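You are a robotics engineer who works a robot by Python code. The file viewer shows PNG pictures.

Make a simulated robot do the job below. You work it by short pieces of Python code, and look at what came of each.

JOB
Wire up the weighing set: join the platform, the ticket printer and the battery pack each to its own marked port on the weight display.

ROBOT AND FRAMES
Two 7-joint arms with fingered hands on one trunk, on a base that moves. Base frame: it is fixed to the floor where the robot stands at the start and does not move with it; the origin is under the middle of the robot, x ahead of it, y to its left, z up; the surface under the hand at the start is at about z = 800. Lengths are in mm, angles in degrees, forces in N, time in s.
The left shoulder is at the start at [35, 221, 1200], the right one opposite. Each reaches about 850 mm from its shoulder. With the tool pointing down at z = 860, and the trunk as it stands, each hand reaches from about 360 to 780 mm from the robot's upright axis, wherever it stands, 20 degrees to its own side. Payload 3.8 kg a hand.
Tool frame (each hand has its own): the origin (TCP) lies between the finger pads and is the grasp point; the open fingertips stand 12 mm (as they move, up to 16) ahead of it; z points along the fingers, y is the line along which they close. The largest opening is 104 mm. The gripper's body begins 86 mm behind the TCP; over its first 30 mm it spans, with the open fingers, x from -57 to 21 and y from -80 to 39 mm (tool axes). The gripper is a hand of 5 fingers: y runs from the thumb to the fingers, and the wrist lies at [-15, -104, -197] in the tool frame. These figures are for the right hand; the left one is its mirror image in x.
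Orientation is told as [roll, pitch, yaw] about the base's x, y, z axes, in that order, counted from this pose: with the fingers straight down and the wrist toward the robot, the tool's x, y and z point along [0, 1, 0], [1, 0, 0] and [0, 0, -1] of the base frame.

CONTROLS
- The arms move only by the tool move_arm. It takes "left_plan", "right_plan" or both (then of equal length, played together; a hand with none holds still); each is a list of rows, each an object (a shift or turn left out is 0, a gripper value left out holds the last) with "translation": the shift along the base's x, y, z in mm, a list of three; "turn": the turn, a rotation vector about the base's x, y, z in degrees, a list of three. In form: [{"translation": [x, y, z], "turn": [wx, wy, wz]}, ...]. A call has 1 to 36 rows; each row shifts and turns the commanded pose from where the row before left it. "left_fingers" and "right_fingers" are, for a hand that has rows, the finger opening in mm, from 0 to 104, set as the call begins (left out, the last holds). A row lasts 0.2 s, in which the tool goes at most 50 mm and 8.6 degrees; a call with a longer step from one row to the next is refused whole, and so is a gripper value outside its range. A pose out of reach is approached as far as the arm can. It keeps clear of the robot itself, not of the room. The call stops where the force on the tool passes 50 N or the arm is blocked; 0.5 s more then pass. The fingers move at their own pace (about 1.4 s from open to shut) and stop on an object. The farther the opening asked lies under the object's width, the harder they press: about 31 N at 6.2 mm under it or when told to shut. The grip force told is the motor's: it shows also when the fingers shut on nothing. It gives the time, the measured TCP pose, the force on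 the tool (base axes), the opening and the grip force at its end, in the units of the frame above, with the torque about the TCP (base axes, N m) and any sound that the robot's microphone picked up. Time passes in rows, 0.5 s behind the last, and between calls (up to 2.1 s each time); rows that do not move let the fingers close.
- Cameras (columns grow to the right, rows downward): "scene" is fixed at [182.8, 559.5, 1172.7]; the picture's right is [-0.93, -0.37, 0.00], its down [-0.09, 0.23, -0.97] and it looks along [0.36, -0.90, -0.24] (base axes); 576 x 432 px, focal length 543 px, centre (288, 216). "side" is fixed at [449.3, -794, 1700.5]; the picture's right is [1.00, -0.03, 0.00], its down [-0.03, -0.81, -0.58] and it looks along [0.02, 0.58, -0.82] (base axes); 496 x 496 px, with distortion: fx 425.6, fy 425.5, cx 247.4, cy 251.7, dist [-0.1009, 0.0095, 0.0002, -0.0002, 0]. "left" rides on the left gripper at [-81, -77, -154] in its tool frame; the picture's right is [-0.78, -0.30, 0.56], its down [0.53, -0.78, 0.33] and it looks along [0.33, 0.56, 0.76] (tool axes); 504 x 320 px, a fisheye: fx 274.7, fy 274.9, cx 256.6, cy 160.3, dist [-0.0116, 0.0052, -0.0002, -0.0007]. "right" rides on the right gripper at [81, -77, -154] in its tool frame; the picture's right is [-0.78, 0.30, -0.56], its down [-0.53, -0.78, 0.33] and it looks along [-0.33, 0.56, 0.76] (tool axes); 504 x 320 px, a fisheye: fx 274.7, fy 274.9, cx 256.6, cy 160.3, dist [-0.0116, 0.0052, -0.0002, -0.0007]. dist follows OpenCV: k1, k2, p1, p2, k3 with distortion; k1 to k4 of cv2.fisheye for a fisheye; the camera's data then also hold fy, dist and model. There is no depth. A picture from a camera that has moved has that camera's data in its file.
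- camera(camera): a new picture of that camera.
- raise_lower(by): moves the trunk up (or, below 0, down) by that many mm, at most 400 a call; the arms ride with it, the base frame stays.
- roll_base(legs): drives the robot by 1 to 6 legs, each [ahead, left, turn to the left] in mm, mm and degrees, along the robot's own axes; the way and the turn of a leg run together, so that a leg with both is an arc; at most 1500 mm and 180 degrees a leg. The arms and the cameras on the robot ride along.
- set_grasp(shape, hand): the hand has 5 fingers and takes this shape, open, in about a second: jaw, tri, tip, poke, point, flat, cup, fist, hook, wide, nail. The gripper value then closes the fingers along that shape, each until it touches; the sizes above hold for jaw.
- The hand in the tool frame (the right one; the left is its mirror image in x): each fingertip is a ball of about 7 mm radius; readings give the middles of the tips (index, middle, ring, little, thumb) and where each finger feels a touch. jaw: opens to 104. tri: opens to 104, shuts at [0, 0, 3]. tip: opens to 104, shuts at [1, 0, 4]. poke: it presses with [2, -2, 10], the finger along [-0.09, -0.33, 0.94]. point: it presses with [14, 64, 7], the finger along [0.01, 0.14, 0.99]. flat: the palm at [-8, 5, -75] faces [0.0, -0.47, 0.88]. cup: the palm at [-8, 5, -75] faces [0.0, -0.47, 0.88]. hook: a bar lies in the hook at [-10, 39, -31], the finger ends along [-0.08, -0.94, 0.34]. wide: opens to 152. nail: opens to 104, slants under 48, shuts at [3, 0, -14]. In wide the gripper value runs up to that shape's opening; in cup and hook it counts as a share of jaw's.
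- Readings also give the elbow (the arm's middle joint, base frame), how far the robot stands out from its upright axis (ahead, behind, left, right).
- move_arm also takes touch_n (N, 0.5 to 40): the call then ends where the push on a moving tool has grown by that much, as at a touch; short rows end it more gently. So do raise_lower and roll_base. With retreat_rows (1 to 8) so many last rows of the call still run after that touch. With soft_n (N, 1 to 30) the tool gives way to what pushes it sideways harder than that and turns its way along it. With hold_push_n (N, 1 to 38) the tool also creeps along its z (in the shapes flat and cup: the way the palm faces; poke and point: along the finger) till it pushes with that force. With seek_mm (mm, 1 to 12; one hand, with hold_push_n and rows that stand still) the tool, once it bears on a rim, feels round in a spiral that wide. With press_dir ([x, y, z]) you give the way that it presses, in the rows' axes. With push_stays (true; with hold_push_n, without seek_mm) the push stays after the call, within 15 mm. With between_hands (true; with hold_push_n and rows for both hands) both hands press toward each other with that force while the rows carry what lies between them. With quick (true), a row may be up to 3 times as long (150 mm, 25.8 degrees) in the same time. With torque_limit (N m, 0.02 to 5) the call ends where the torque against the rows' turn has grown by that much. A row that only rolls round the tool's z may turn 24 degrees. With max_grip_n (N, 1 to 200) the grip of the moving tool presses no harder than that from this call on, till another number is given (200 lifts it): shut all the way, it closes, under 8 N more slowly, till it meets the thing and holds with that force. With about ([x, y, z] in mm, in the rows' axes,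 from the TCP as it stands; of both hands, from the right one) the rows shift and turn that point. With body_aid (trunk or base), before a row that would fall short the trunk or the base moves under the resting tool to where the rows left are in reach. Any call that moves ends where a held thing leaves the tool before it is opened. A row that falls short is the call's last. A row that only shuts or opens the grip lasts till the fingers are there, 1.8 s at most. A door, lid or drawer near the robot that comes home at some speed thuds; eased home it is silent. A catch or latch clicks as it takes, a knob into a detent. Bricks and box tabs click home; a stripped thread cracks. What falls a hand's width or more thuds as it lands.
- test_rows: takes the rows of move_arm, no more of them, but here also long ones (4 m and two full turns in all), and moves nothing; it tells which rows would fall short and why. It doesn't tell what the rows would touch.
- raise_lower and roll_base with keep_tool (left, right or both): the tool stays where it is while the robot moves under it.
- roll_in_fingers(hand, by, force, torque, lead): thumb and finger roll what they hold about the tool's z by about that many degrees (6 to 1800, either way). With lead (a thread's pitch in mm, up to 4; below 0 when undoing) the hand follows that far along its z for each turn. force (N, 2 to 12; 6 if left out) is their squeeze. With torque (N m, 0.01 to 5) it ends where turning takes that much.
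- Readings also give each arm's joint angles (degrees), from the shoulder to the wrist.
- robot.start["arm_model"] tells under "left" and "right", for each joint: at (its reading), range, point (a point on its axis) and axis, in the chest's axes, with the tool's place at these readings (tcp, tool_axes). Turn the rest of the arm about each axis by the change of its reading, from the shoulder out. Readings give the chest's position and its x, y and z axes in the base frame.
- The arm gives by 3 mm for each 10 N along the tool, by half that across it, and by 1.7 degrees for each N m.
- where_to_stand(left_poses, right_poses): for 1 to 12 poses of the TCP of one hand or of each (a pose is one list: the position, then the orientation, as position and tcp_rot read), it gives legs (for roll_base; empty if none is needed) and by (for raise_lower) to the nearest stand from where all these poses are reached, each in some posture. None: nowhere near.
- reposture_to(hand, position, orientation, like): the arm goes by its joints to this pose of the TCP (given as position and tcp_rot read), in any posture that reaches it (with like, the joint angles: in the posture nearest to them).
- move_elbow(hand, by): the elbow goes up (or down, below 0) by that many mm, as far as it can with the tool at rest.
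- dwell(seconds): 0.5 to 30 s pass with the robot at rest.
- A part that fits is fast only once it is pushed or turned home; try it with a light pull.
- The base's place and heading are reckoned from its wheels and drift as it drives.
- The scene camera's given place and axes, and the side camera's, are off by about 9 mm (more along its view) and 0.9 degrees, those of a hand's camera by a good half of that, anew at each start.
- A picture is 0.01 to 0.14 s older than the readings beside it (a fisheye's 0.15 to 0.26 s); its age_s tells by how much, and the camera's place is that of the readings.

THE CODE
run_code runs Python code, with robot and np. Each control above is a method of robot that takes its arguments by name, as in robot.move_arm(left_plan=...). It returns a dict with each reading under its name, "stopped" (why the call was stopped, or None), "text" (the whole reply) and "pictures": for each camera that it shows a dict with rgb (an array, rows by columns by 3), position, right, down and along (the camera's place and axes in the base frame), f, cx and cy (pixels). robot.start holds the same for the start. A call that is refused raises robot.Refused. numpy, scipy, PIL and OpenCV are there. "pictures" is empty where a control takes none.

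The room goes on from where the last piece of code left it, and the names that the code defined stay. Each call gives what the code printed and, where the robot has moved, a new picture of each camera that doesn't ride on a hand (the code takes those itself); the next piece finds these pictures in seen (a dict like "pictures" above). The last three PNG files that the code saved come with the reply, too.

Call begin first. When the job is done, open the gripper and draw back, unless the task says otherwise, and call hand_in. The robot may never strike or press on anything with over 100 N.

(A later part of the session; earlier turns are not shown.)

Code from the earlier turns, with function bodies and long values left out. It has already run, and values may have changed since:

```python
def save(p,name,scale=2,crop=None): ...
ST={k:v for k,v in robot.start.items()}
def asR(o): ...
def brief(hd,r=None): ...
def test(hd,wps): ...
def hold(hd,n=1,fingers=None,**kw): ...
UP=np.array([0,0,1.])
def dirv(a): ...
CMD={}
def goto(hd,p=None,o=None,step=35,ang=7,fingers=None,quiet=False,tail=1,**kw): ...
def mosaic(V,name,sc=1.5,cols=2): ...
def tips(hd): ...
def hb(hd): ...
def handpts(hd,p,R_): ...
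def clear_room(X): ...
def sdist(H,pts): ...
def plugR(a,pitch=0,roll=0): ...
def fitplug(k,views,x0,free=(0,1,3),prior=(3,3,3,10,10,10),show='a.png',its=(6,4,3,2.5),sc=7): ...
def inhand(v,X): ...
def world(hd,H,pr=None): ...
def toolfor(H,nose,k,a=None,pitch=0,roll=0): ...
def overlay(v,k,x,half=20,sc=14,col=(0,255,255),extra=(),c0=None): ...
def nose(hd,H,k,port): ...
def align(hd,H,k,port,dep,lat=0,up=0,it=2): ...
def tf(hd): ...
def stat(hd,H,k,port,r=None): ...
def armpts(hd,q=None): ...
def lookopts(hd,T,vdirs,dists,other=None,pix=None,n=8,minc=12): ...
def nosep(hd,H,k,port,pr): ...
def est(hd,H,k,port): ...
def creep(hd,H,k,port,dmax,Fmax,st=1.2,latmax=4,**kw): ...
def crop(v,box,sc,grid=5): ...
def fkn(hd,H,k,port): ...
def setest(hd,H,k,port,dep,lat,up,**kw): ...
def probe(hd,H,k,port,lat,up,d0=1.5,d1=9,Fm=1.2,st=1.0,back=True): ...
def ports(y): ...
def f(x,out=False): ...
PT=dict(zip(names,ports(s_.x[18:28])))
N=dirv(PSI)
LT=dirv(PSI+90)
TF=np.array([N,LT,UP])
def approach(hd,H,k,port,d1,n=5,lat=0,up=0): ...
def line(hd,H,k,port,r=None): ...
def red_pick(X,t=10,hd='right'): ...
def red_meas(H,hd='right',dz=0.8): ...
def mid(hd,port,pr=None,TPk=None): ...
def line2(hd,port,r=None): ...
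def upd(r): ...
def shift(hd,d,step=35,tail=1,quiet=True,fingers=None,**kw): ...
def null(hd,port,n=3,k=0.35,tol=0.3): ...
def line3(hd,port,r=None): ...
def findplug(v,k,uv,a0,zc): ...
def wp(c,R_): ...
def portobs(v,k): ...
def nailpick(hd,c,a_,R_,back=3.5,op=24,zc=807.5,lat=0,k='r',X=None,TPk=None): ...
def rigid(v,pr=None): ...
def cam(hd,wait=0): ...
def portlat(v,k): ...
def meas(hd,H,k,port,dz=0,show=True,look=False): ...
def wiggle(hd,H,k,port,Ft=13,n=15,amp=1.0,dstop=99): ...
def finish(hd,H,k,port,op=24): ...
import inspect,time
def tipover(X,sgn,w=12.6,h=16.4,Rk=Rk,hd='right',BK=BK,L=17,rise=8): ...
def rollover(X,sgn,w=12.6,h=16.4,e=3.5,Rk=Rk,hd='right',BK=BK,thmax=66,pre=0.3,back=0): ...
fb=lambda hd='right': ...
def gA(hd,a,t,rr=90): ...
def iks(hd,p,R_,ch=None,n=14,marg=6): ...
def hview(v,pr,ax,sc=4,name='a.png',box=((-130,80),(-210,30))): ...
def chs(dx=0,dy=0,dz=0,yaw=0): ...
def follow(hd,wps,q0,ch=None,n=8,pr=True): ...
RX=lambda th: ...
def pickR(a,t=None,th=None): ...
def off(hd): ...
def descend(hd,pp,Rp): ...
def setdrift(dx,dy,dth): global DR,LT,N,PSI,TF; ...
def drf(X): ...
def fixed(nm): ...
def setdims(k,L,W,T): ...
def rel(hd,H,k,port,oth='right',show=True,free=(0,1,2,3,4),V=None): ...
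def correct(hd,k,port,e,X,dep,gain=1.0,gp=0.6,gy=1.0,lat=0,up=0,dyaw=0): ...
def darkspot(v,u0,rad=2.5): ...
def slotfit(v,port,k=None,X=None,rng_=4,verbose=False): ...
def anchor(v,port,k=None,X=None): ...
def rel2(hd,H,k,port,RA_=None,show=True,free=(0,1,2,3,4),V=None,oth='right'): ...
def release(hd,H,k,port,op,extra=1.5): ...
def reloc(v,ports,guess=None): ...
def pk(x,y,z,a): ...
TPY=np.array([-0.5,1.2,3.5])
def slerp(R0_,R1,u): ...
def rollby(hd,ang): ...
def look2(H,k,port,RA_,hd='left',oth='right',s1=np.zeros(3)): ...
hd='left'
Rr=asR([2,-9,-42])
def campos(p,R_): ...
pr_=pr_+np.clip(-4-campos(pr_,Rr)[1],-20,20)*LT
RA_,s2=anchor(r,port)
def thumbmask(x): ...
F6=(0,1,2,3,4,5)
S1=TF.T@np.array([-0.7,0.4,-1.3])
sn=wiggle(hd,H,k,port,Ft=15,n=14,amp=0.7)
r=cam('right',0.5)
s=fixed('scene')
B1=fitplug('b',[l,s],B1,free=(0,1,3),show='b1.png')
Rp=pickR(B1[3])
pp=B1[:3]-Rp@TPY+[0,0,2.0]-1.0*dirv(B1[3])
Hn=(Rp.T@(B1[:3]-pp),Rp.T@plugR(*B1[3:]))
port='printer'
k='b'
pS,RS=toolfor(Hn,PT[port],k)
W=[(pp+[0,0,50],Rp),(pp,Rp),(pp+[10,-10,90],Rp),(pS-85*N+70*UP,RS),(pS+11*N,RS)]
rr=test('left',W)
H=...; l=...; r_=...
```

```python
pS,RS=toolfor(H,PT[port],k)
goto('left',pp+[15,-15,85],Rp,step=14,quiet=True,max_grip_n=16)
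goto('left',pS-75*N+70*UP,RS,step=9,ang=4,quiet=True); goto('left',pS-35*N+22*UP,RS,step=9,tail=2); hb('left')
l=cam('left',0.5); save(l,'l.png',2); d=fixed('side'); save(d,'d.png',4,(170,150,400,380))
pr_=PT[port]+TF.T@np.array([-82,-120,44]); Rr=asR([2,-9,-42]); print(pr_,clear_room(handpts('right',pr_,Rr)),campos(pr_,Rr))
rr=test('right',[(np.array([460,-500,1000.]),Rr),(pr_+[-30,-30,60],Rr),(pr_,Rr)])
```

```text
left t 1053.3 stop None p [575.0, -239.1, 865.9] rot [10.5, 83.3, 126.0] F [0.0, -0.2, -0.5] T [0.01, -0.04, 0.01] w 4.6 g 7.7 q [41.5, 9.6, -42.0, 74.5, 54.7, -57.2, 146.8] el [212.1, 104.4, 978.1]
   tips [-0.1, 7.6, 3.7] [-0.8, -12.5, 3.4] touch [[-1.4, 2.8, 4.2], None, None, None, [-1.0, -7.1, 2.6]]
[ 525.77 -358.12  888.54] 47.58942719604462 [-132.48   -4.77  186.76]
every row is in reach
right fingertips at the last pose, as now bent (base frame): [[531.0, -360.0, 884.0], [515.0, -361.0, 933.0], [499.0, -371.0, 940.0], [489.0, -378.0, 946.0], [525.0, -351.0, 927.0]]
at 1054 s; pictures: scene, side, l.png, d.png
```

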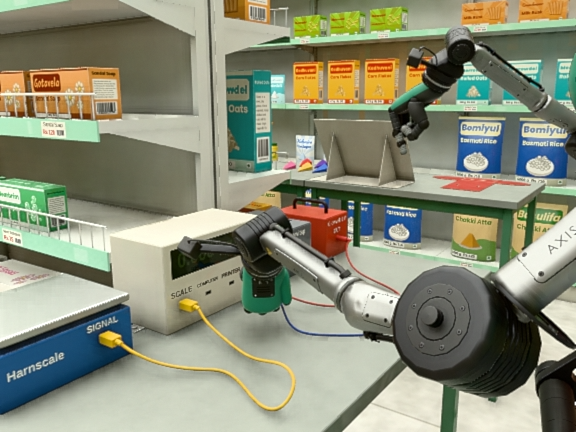

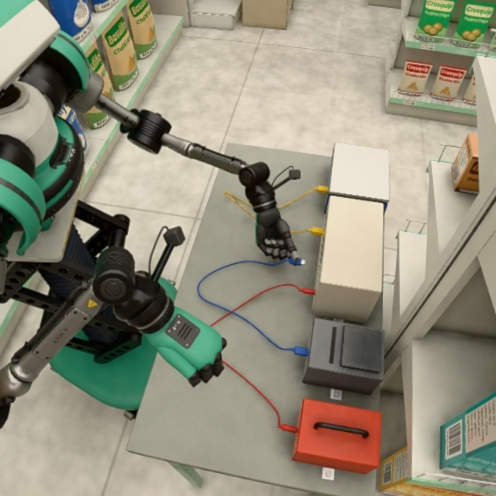

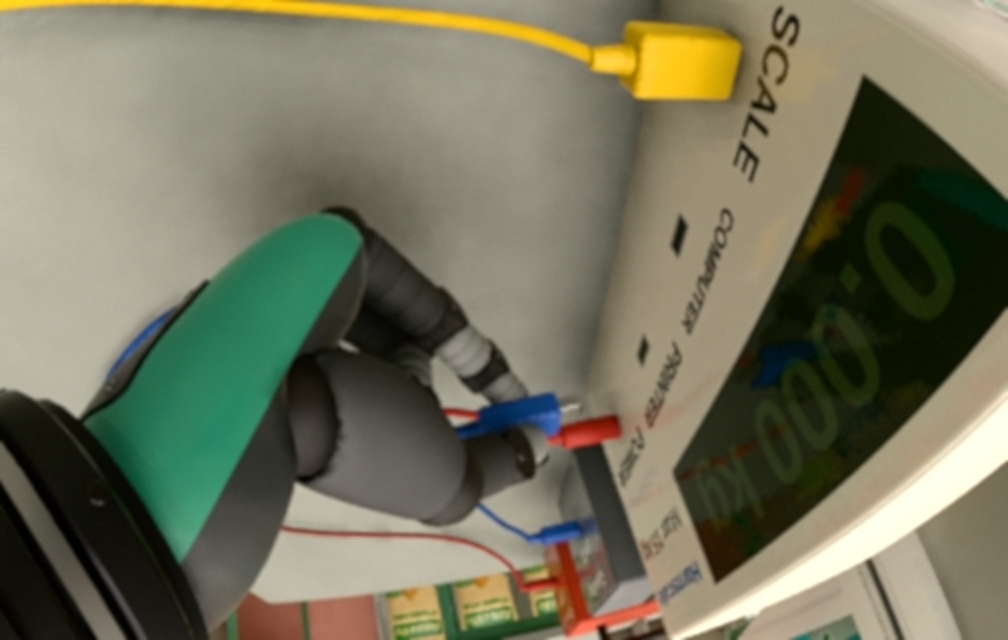

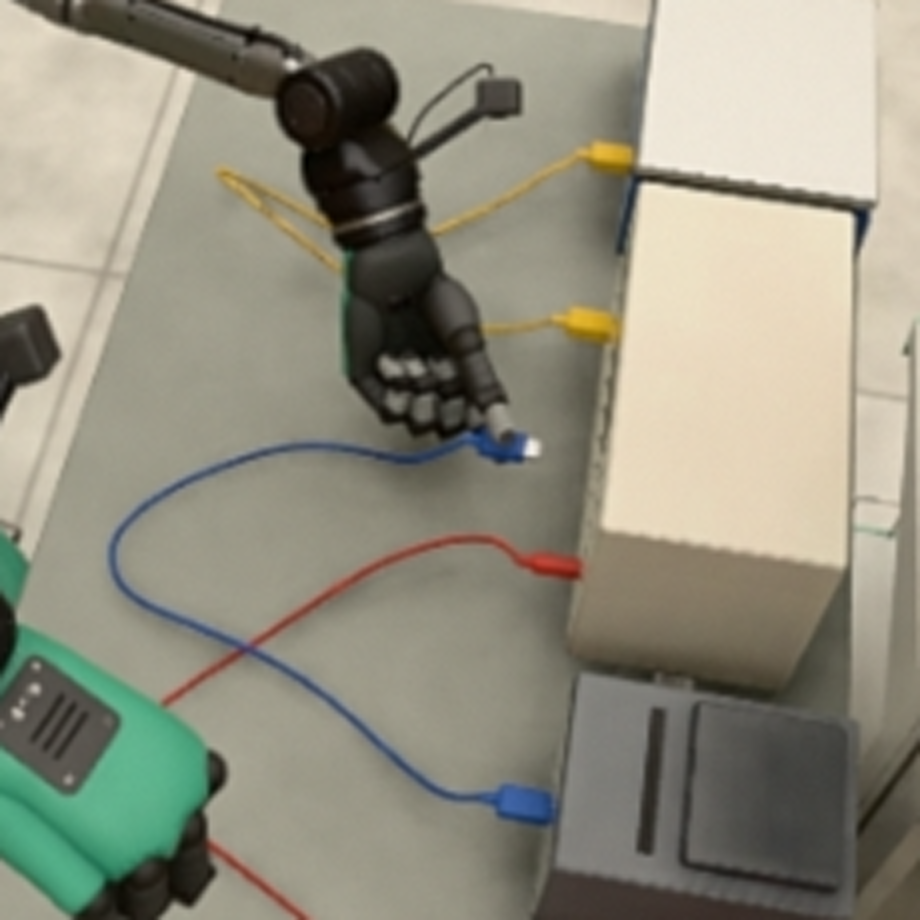

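```python
goto('right',[460,-500,1000.],Rr,step=25,quiet=True); goto('right',pr_+[-30,-30,60],Rr,step=18,quiet=True); goto('right',pr_,Rr,step=10,tail=2,touch_n=4)
goto('left',pS-14*N+7*UP,RS,step=6,tail=1,touch_n=3,quiet=True,max_grip_n=22); r_=shift('left',4*N-7*UP,step=2,touch_n=2,tail=3); print(r_['stopped'],tf('left'),ST['left_grasp_force'])
r=cam('right',0.5); l=cam('left'); MASK=thumbmask; MOFF=TF.T@np.array([-0.5,0.3,-1.0])
RA_,s2=anchor(r,port); print(TF@s2)
e,X,V=rel2('left',H,k,port,RA_,V=(l,r),show=False)
e,X,V=rel2('left',H,k,port,RA_,V=(l,r),free=F6)
```

```text
right t 1061.1 stop None p [525.4, -357.6, 889.6] rot [2.0, -9.0, -42.0] F [0.5, 0.3, -0.2] T [0.04, 0.01, -0.01] w 0.0 g 0.1 q [40.5, 34.6, -46.6, 106.5, 2.9, -99.5, 81.7] el [184.7, -511.0, 1006.3]
None [-0.07  0.28  0.08] 10.0
slot [0.25 0.25] 94.9086870382709 5.103047673012396
[0.14 0.25 0.1 ]
slot [0.5  1.25] 70.67762951371178 3.9945404702290883
fit [ 602.73 -249.41  844.9   -11.79   -1.12    0.04] bias 0.33 n [41, 42]
shift [-0.18  0.43 -0.87] REL nose [-7.08  3.19 -0.1 ] ang [ 0.8 -1.1  0. ]
slot [0.5  1.25] 70.67762951371178 3.9945404702290883
fit [ 602.76 -249.44  844.92  -11.57   -1.32   -0.75] bias 0.31 n [41, 43]
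shift [-0.18  0.43 -0.87] REL nose [-7.05  3.26 -0.16] ang [ 1.  -1.3 -0.8]
at 1065 s; pictures: scene, side, a.png
```

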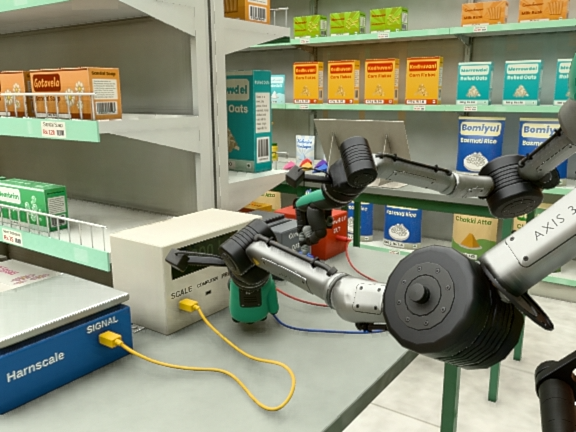

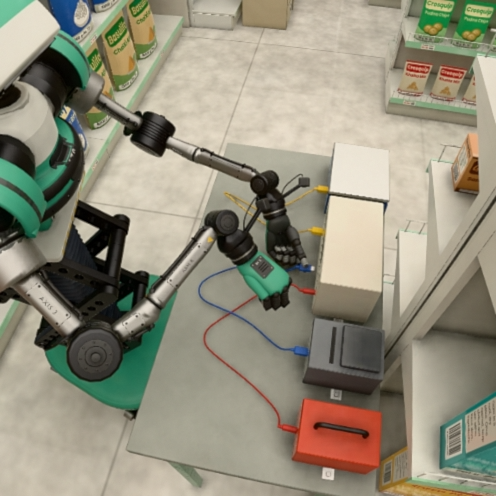

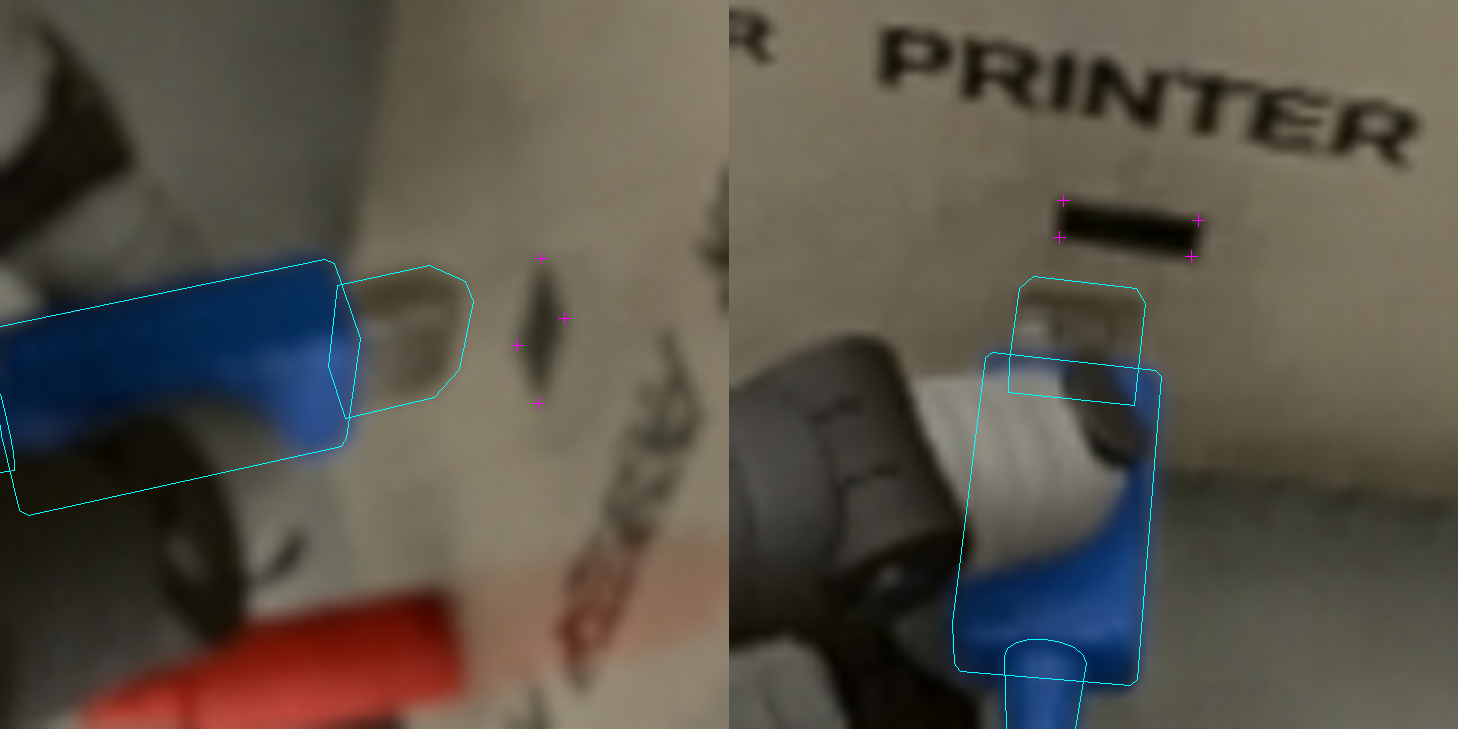

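```python
H=inhand(V[0],np.r_[X[:3]-MOFF,X[3:]]); print(H[0])
correct('left',k,port,e,X,-6,gp=0.5,gy=0.8); print(tf('left'))
e,X,V=rel2('left',H,k,port,RA_,free=F6,show=False)
if np.abs(e[1:]).max()>0.3: shift('left',-0.8*(e[1]*LT+e[2]*UP)+1*N,tail=2)
e,X,V=rel2('left',H,k,port,RA_,free=F6)
```

```text
[-0.63 -1.65  7.14]
[ 0.22 -0.04 -0.44]
slot [0.25 1.  ] 79.36016987196344 5.021878081397055
fit [ 603.02 -252.11  845.08  -12.62    2.48    4.86] bias 0.36 n [42, 43]
shift [-0.03  0.36 -0.65] REL nose [-6.23  0.27  1.55] ang [-0.   2.5  4.9]
slot [0. 1.] 74.2588837356316 4.571732917625065
fit [ 603.59 -252.31  844.08  -12.69   -1.18    3.63] bias 0.31 n [42, 41]
shift [ 0.14  0.38 -0.59] REL nose [-5.61  0.18 -0.94] ang [-0.1 -1.2  3.6]
at 1068 s; pictures: scene, side, a.png
```

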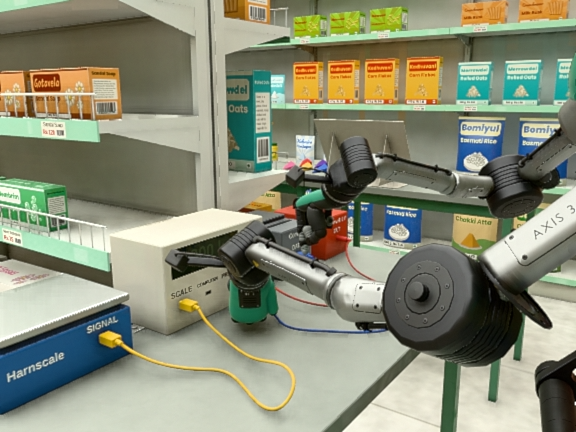

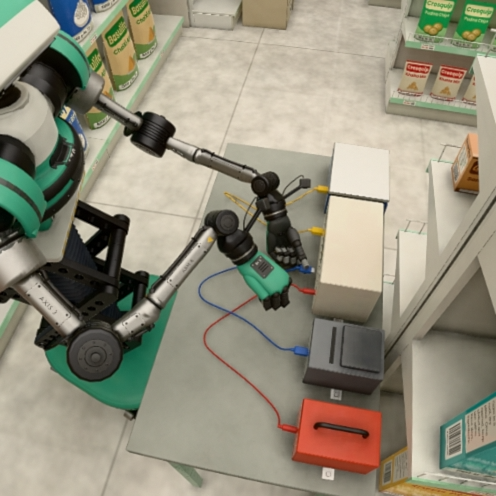

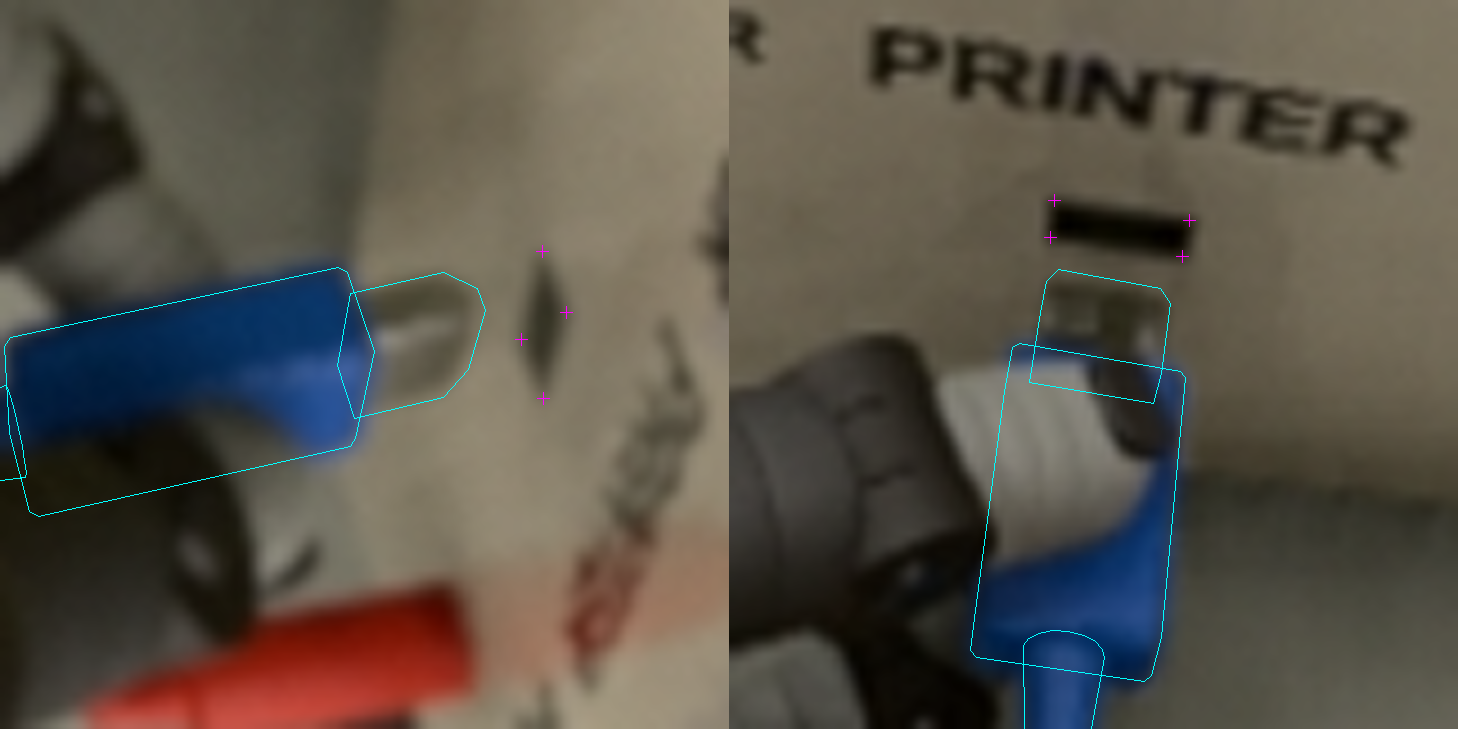

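```python
shift('left',0.8*UP-0.15*LT+1*N,tail=2)
e,X,V=rel2('left',H,k,port,RA_,free=(0,1,2,3),show=False); H=inhand(V[0],X); S1=TF.T@np.array([0,0.35,-0.6]); MOFF=S1
for i in range(16):
    r_=shift(hd,1.0*N,tail=2,max_grip_n=23); line(hd,H,k,port,r_)
    if tf(hd)[0]<-4 or 'snap' in r_['text']: break
X=look2(H,k,port,RA_,s1=S1)
```

```text
slot [0.   0.75] 77.77917362707245 5.970024594461181
fit [ 604.2  -253.53  844.7   -12.78   -0.69   -0.82] bias 0.29 n [42, 40]
shift [ 0.11  0.28 -0.44] REL nose [-4.75 -0.92 -0.11] ang [-0.2 -0.7 -0.8]
  fk [-3.67 -0.3  -0.68] F [ 0.29 -0.14 -0.45] w 3.3 g 9.8 i [-0.2, 8.5, 4.0] [-0.8, 4.7, 3.6] t [-0.5, -12.0, 2.7] [-1.1, -6.3, 3.1]  
  fk [-2.37 -1.7  -0.  ] F [ 0.4  -0.    0.22] w 3.3 g 10.3 i [-0.2, 8.5, 4.0] [-0.9, 4.1, 3.8] t [-0.5, -12.0, 2.7] [-1.3, -5.3, 2.6]  
  fk [-1.66 -1.41  0.48] F [ 0.23 -0.11  0.21] w 3.3 g 10.2 i [-0.2, 8.5, 4.0] [-1.2, 4.4, 3.9] t [-0.5, -12.0, 2.7] [-0.7, -5.4, 3.0]  
  fk [-0.38 -2.17  0.18] F [ 0.35 -0.13 -0.17] w 3.3 g 9.9 i [-0.2, 8.5, 4.0] [-0.3, 3.8, 4.2] t [-0.5, -12.0, 2.7] [-0.9, -6.2, 2.6]  
  fk [ 1.   -0.77 -0.16] F [0.27 0.14 0.11] w 3.2 g 10.7 i [-0.2, 8.5, 4.0] [-1.0, 3.9, 4.3] t [-0.5, -12.0, 2.7] [-1.2, -6.0, 2.7]  
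  fk [ 2.09 -1.38  1.17] F [-0.64 -0.1   0.32] w 3.2 g 10.7 i [-1.4, 8.7, 4.4] [-1.0, 3.8, 3.8] t [-0.1, -12.0, 3.9] [-1.1, -6.5, 3.3]  
  fk [ 2.52 -2.03  0.23] F [-2.13  0.19 -0.11] w 5.3 g 10.7 i [-0.6, 8.2, 3.7] [-0.8, 3.9, 3.5] t [-1.0, -10.5, 2.3] [-0.7, -6.2, 3.0]  
  fk [ 3.86 -1.76  1.33] F [-2.58  0.06 -1.3 ] w 3.6 g 20.9 i [-0.6, 8.2, 3.7] [-1.6, 3.8, 4.7] t [-0.9, -9.9, 0.7] [-0.6, -5.8, 3.3]  
  fk [ 4.08 -1.95  0.77] F [-3.42  0.1   0.67] w 3.8 g 23.2 i [-0.6, 8.2, 3.7] [-1.7, 4.1, 3.8] t [-1.4, -11.4, 2.1] [-0.8, -5.9, 3.2]  
  fk [ 4.16 -1.82  0.62] F [-3.14  0.4   0.42] w 3.4 g 23.1 i [-0.6, 8.2, 3.7] [-1.3, 3.5, 3.7] t [-0.3, -9.6, 1.7] [-0.6, -5.7, 3.2]  
  fk [ 4.26 -0.35  0.96] F [-3.77  0.7   0.71] w 3.4 g 22.7 i [-0.6, 8.2, 3.7] [-1.5, 4.0, 4.0] t [-0.3, -9.6, 1.7] [-0.9, -5.7, 3.6]  
  fk [ 4.66 -0.12  0.94] F [-5.35 -0.04  0.91] w 3.4 g 23.3 i [-0.6, 8.2, 3.7] [-1.6, 4.1, 4.2] t [-0.3, -9.9, 2.1] [-0.5, -5.9, 3.6]  
fit [ 612.41 -254.17  844.45  -15.49    1.67   -0.84] bias 0.1 n [40, 42]
nose [ 3.37 -0.87  0.6 ] ang [-2.9  1.7 -0.8] inhand [ 0.37 -0.49  6.07]
at 1079 s; pictures: scene, side, a.png
```

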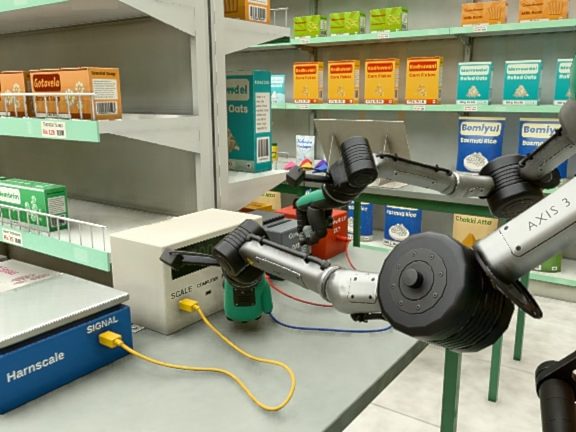

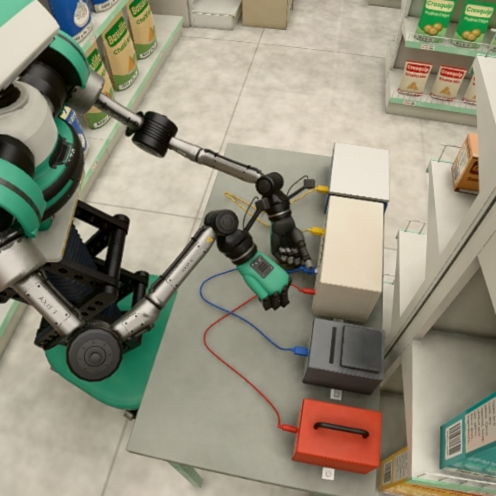

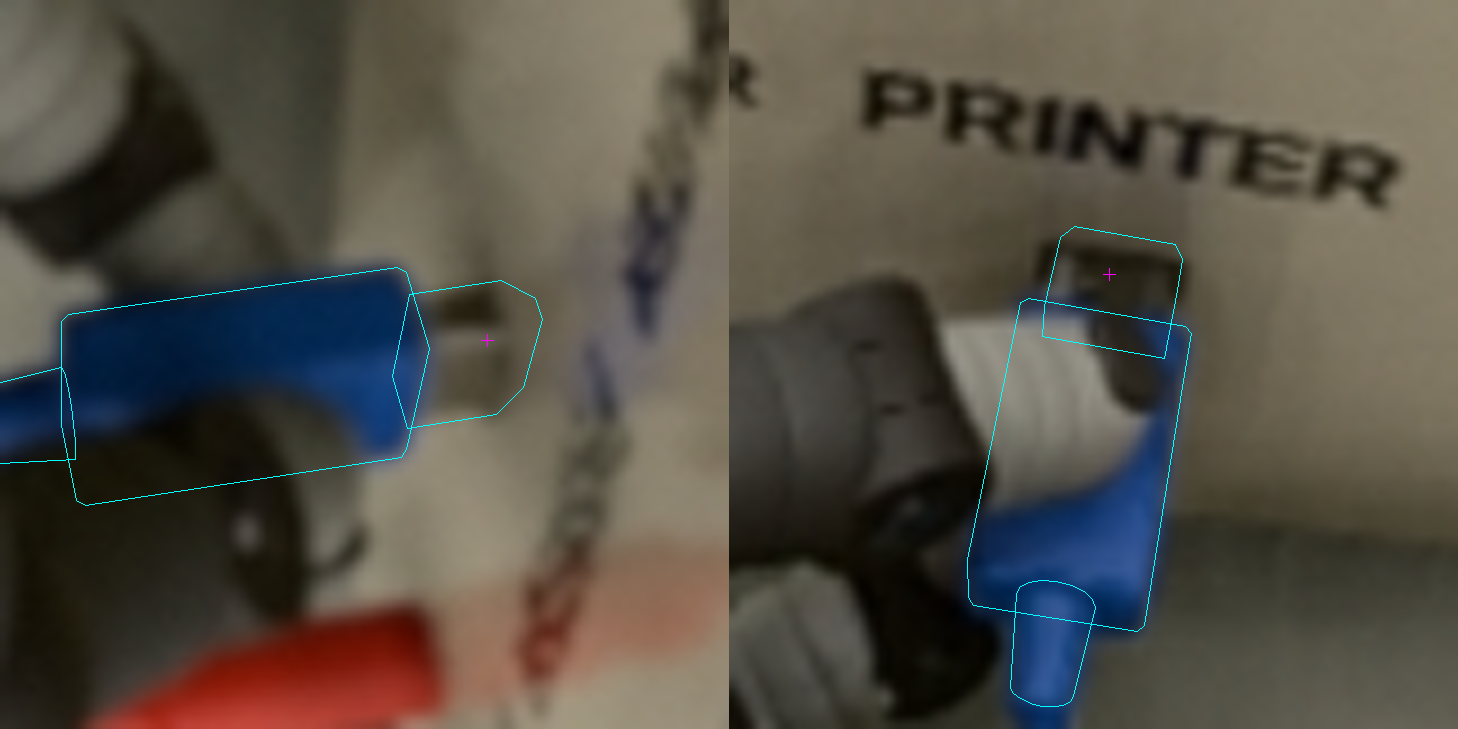

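```python
r_=shift(hd,0.6*UP-0.5*LT+1.0*N,tail=2); line(hd,H,k,port,r_)
sn=wiggle(hd,H,k,port,Ft=15,n=14,amp=0.8); print(sn)
X=look2(H,k,port,RA_,s1=S1)
```

```text
fk [ 5.43 -0.73  1.89] F [-6.85  0.44 -0.18] w 2.9 g 23.1 i [-0.6, 8.2, 3.7] [-1.6, 4.1, 3.8] t [-2.7, -10.7, 1.6] [-0.9, -5.5, 2.9]  
  fk [ 7.39 -0.99  1.34] F [-9.23  0.57  0.5 ] w 2.9 g 23.3 i [-0.6, 8.2, 3.7] [-1.2, 3.7, 4.1] t [0.9, -10.3, 1.9] [-0.7, -5.9, 2.5]  
  fk [ 7.98 -0.65  0.3 ] F [-11.05   1.65   0.79] w 2.9 g 22.5 i [-0.6, 8.2, 3.7] [-0.8, 4.1, 3.9] t [0.9, -10.3, 1.9] [-0.3, -6.3, 2.4]  
  fk [ 8.27 -0.26  0.31] F [-13.62   2.35   0.73] w 3.0 g 22.6 i [-0.6, 8.2, 3.7] [-1.5, 3.8, 3.6] t [0.9, -10.3, 1.9] [0.2, -6.5, 2.5]  
  fk [ 8.19  1.   -1.35] F [-14.15   2.07   1.09] w 3.0 g 22.9 i [-0.6, 8.2, 3.7] [-0.5, 4.0, 4.3] t [0.9, -10.3, 1.9] [0.7, -5.2, 3.1]  
   >> heard: snap
  fk [ 9.96 -0.12 -0.65] F [-11.77   1.35   0.66] w 3.0 g 22.6 i [-0.6, 8.2, 3.7] [-1.4, 3.8, 3.9] t [-1.0, -9.9, 1.6] [-1.2, -5.9, 3.1]  ['heard: snap']
  fk [10.27 -0.23 -0.06] F [-9.13  0.35  0.38] w 3.0 g 23.0 i [-0.6, 8.2, 3.7] [-0.8, 4.3, 3.3] t [-1.0, -9.9, 1.6] [-0.7, -5.9, 2.1]  
True
fit [ 617.99 -255.37  843.26  -15.9     1.2    -0.74] bias 0.08 n [40, 37]
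nose [ 9.07 -0.99 -0.78] ang [-3.3  1.2 -0.7] inhand [ 0.68 -0.24  6.61]
at 1085 s; pictures: scene, side, a.png
```

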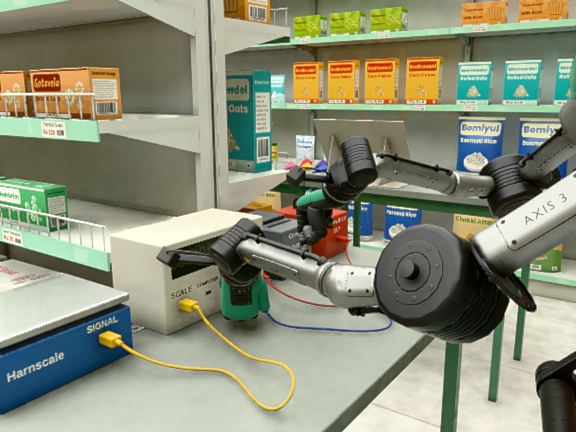

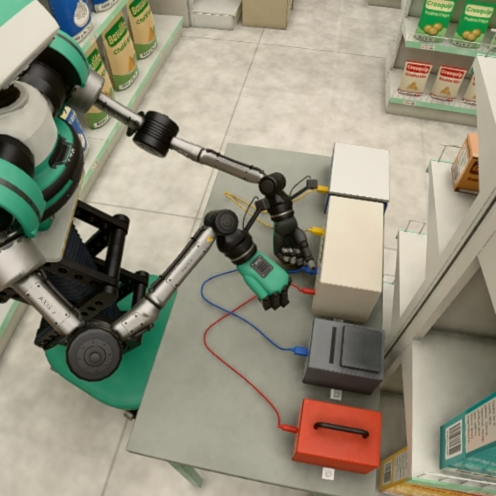

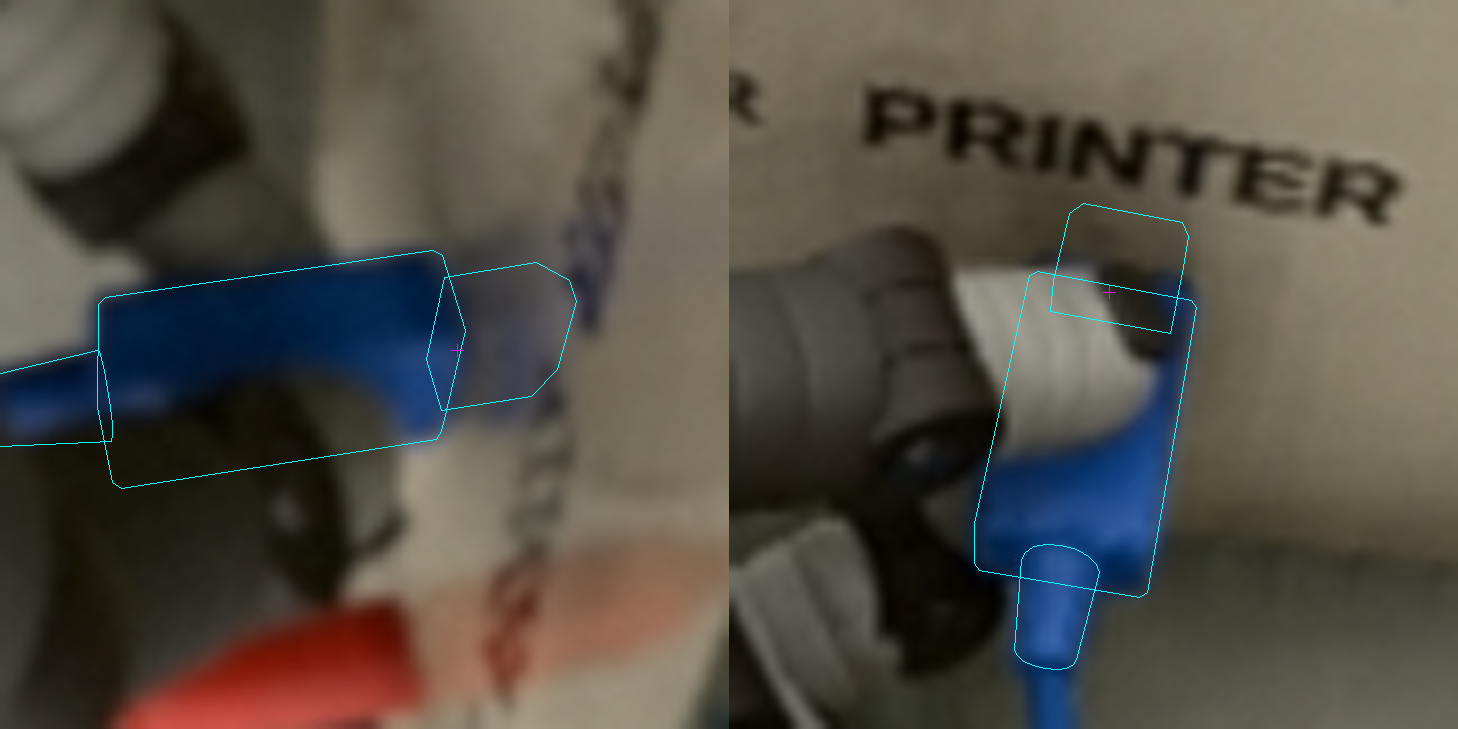

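```python
exec(inspect.getsource(release).replace("-28*z+1*UP","16*LT-12*N+2*UP"))
release(hd,H,k,port,19,extra=1.5)
r=cam('right',0.5); l=cam('left'); mosaic([overlay(v,None,PT[port]-15*N,45,8) for v in(l,r)],'a.png',1); save(l,'l.png',2)
```

```text
fk [10.43 -1.31  0.32] F [-10.21   0.95   0.3 ] w 3.0 g 22.8 i [-0.6, 8.2, 3.7] [-0.9, 3.4, 3.9] t [-0.3, -10.0, 2.5] [-1.3, -6.2, 3.2]  
  fk [ 9.98 -1.16  0.63] F [-6.1   0.14  0.4 ] w 3.0 g 23.1 i [-0.6, 8.2, 3.7] [-1.3, 3.7, 4.5] t [-0.8, -9.9, 1.8] [-0.6, -6.6, 3.5]  
  fk [10.45 -1.11  1.32] F [-3.45 -0.07  0.43] w 3.0 g 22.9 i [-0.6, 8.2, 3.7] [-1.2, 3.4, 3.9] t [-2.5, -10.5, 1.9] [-2.4, -5.7, 2.8]  
  fk [10.19 -0.94  1.85] F [-1.86 -0.7  -1.  ] w 3.1 g 23.0 i [-0.6, 8.2, 3.7] [-0.7, 3.6, 4.2] t [-2.7, -11.9, 3.0] [-1.8, -6.2, 4.2]  
  fk [10.97 -0.23  1.31] F [-0.79 -0.09 -0.35] w 22.0 g 0.1 i [0.1, 17.0, 3.6] None t [-0.6, -18.2, 2.9] None  
None [-0.55  0.18  0.7 ]
at 1094 s; pictures: scene, side, a.png, l.png
```

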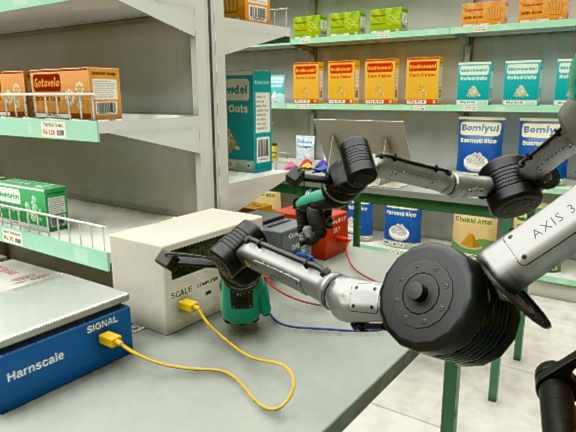

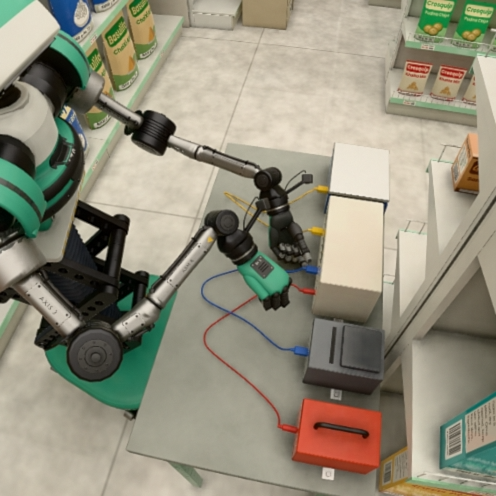

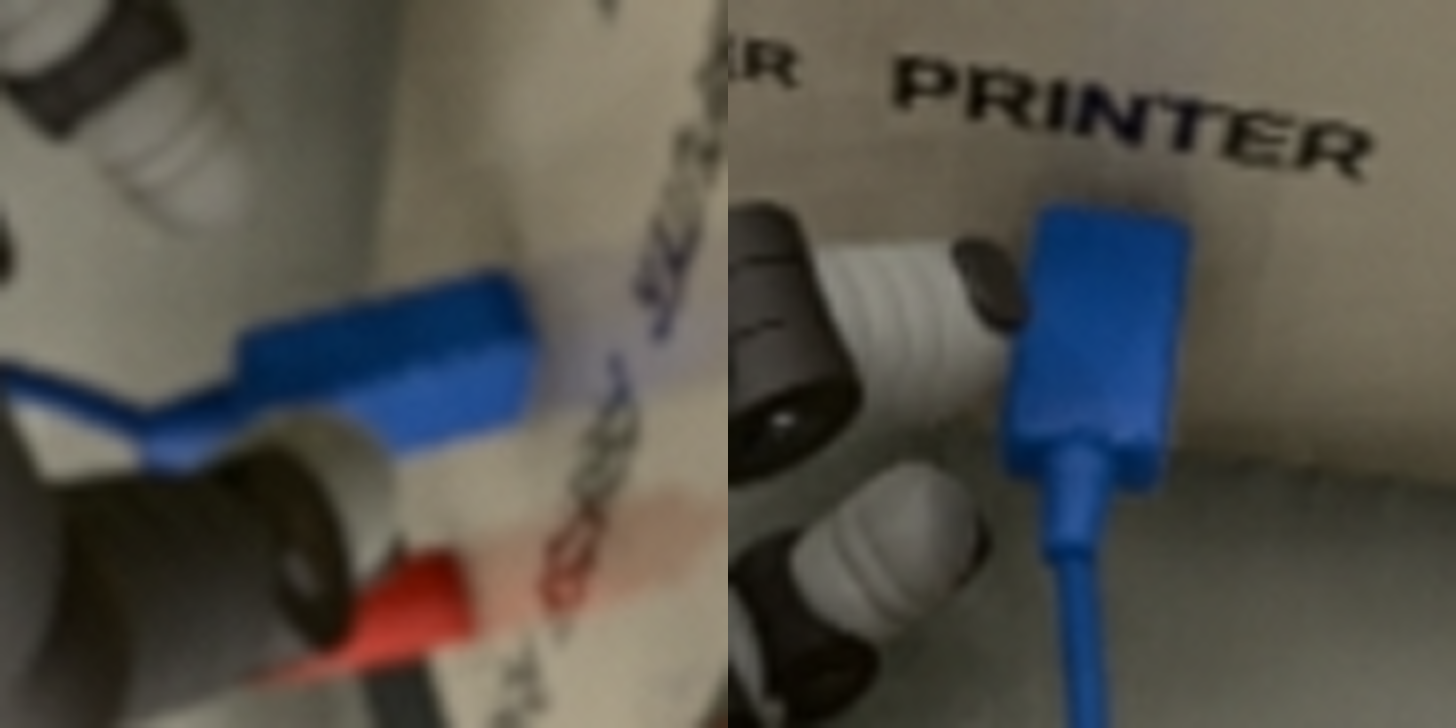

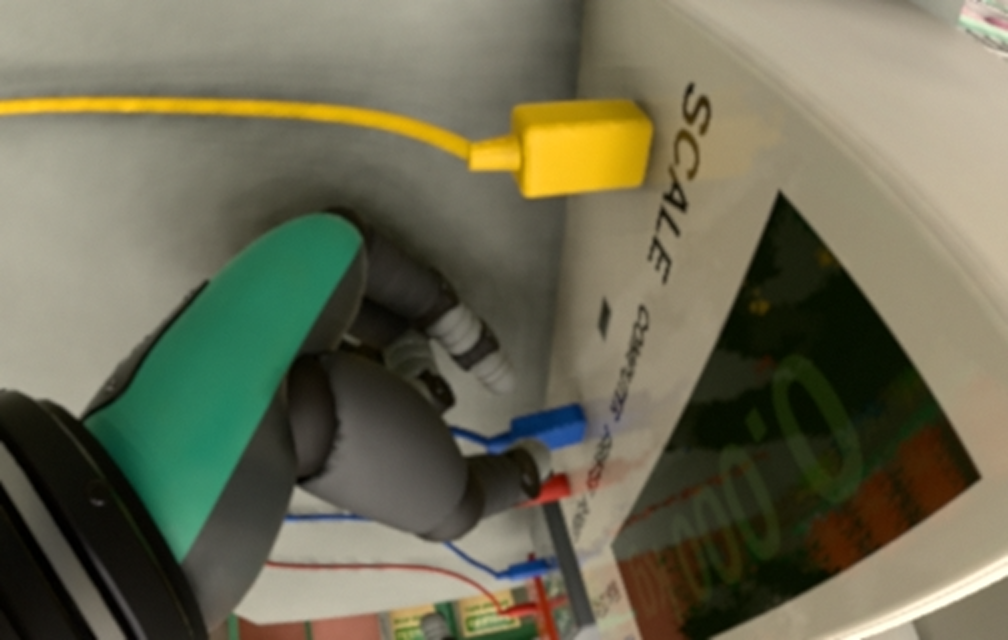

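```python
goto('right',pr_+[-40,-50,80],Rr,step=18,quiet=True); goto('right',[380,-560,1060],[0,0,-30],step=30,quiet=True)
shift('left',5*LT-8*N+3*UP,step=4,touch_n=3); shift('left',-6*N+22*UP,step=6,touch_n=3); shift('left',-10*N+95*UP,step=15,touch_n=4)
shift('left',22*N+90*LT,step=15,touch_n=4,tail=2); brief('left')
l=cam('left',0.5); save(l,'l.png',2)
mosaic([overlay(l,None,PT[p_]-10*N,h_,sc_)[:450,:450] for p_,h_,sc_ in(('scale',37,6),('printer',22,11),('power',22,11),('data',15,15),('out',15,15),('signal',37,6))],'a.png',1,3)
```

```text
left t 1108.5 stop None p [625.5, -139.1, 967.6] rot [7.5, 83.9, 122.3] F [-0.1, -0.2, 0.3] T [0.0, -0.01, 0.02] w 22.0 g 0.1 q [50.8, 17.2, -32.8, 74.6, 65.7, -70.6, 140.7] el [239.8, 148.5, 1021.8]
at 1109 s; pictures: scene, side, l.png, a.png
```

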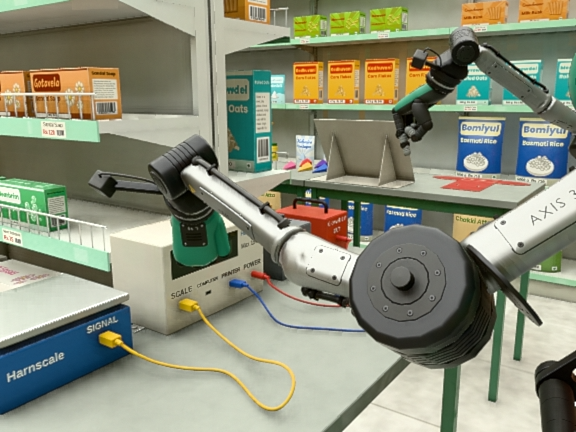

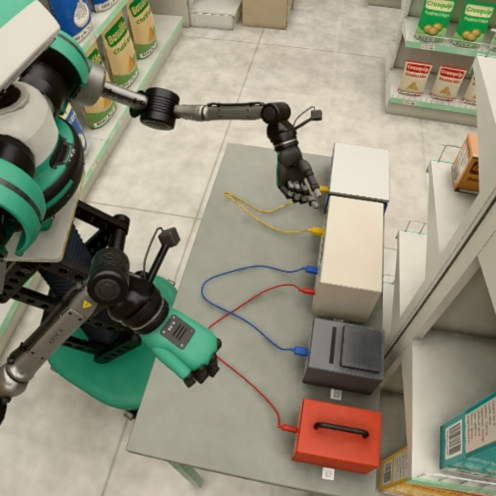

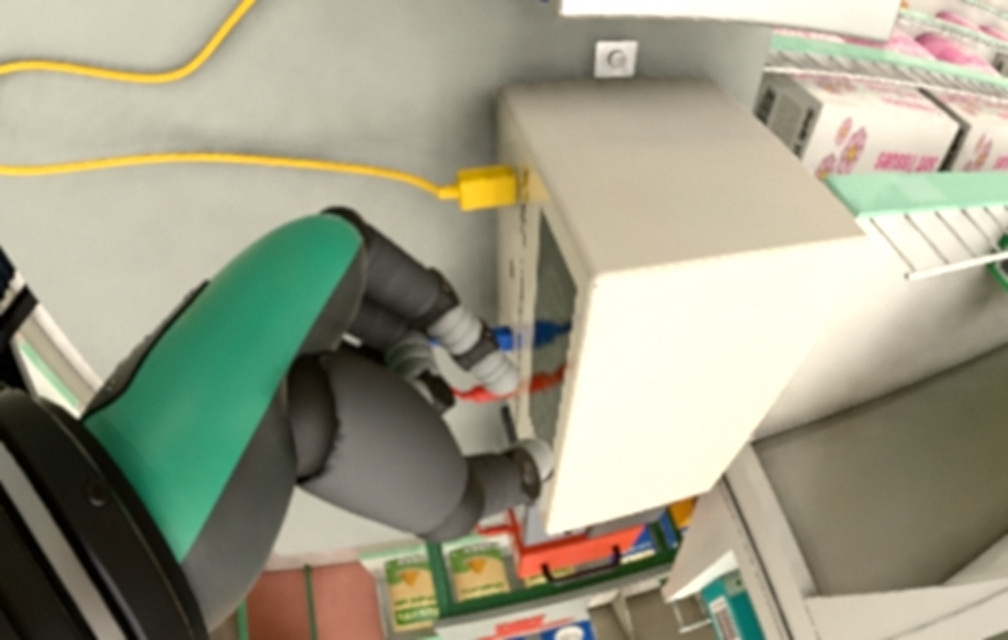

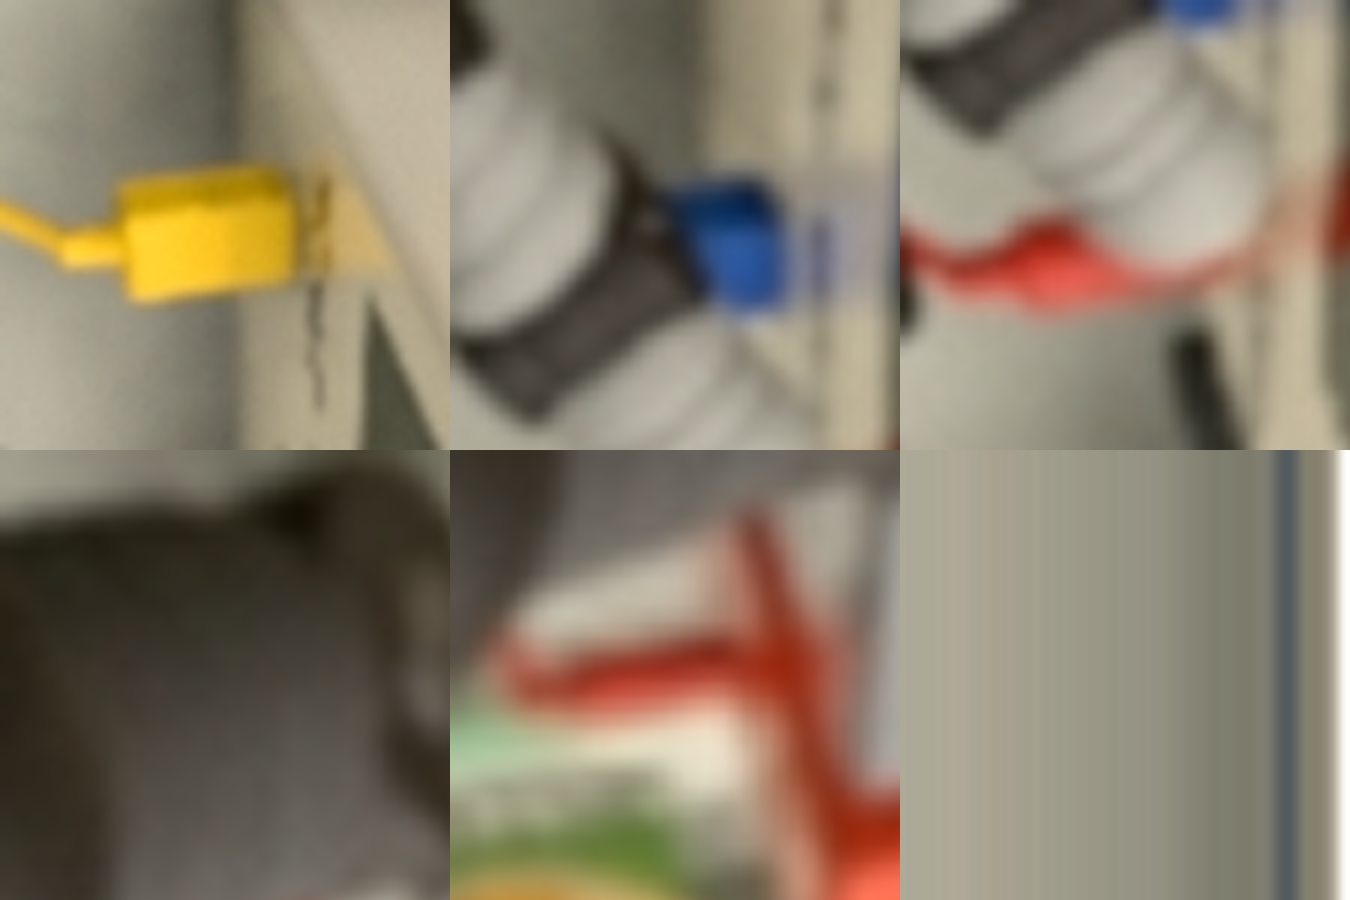

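```python
shift('left',-70*N+60*UP,step=18,touch_n=4)
goto('left',[470,-20,1150],[0,0,0],step=22,ang=6)
upd(robot.set_grasp(shape='jaw',hand='left')); upd(robot.set_grasp(shape='jaw',hand='right')); CMD['left']=CMD['right']=None
goto('right',[340,-600,1120],[0,0,-30],step=25,fingers=104); hold('left',2,104)
upd(robot.dwell(seconds=4)); brief('left'); brief('right')
s=fixed('scene'); d=fixed('side'); l=cam('left'); save(s,'s.png',3,(0,170,430,432)); save(l,'l.png',2)
mosaic([overlay(d,None,PT[p_]-12*N,17,12) for p_ in('signal','scale','printer','power','data','out')],'a.png',1,3)
```

```text
left t 1118.3 stop None p [473.1, -19.0, 1150.0] rot [-0.2, -0.3, 0.1] F [-0.3, 0.7, -0.4] T [-0.04, 0.05, 0.0] w 22.0 g 0.1 q [86.0, 42.2, -53.6, 114.6, 60.5, -103.7, 58.0] el [253.7, 255.8, 1179.2]
right t 1121.7 stop None p [339.4, -600.9, 1120.2] rot [0.3, 0.2, -29.9] F [-0.6, -0.2, -0.6] T [-0.02, -0.01, -0.01] w 97.0 g 0.1 q [-7.8, 64.3, 51.4, 129.5, 60.7, -107.7, 39.1] el [16.6, -639.2, 1092.6]
left t 1126.8 stop None p [473.0, -19.0, 1149.9] rot [-0.3, -0.2, 0.2] F [0.5, -0.2, 0.6] T [-0.03, -0.02, -0.01] w 101.2 g 0.0 q [86.0, 42.2, -53.7, 114.5, 60.5, -103.7, 58.1] el [250.6, 256.2, 1181.6]
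right t 1126.8 stop None p [339.2, -600.8, 1120.3] rot [0.3, 0.2, -29.9] F [0.0, -0.2, 0.3] T [0.0, -0.02, 0.03] w 97.0 g 0.1 q [-7.8, 64.3, 51.3, 129.5, 60.7, -107.7, 39.1] el [16.6, -639.2, 1092.6]
at 1128 s; pictures: scene, side, s.png, l.png, a.png
```

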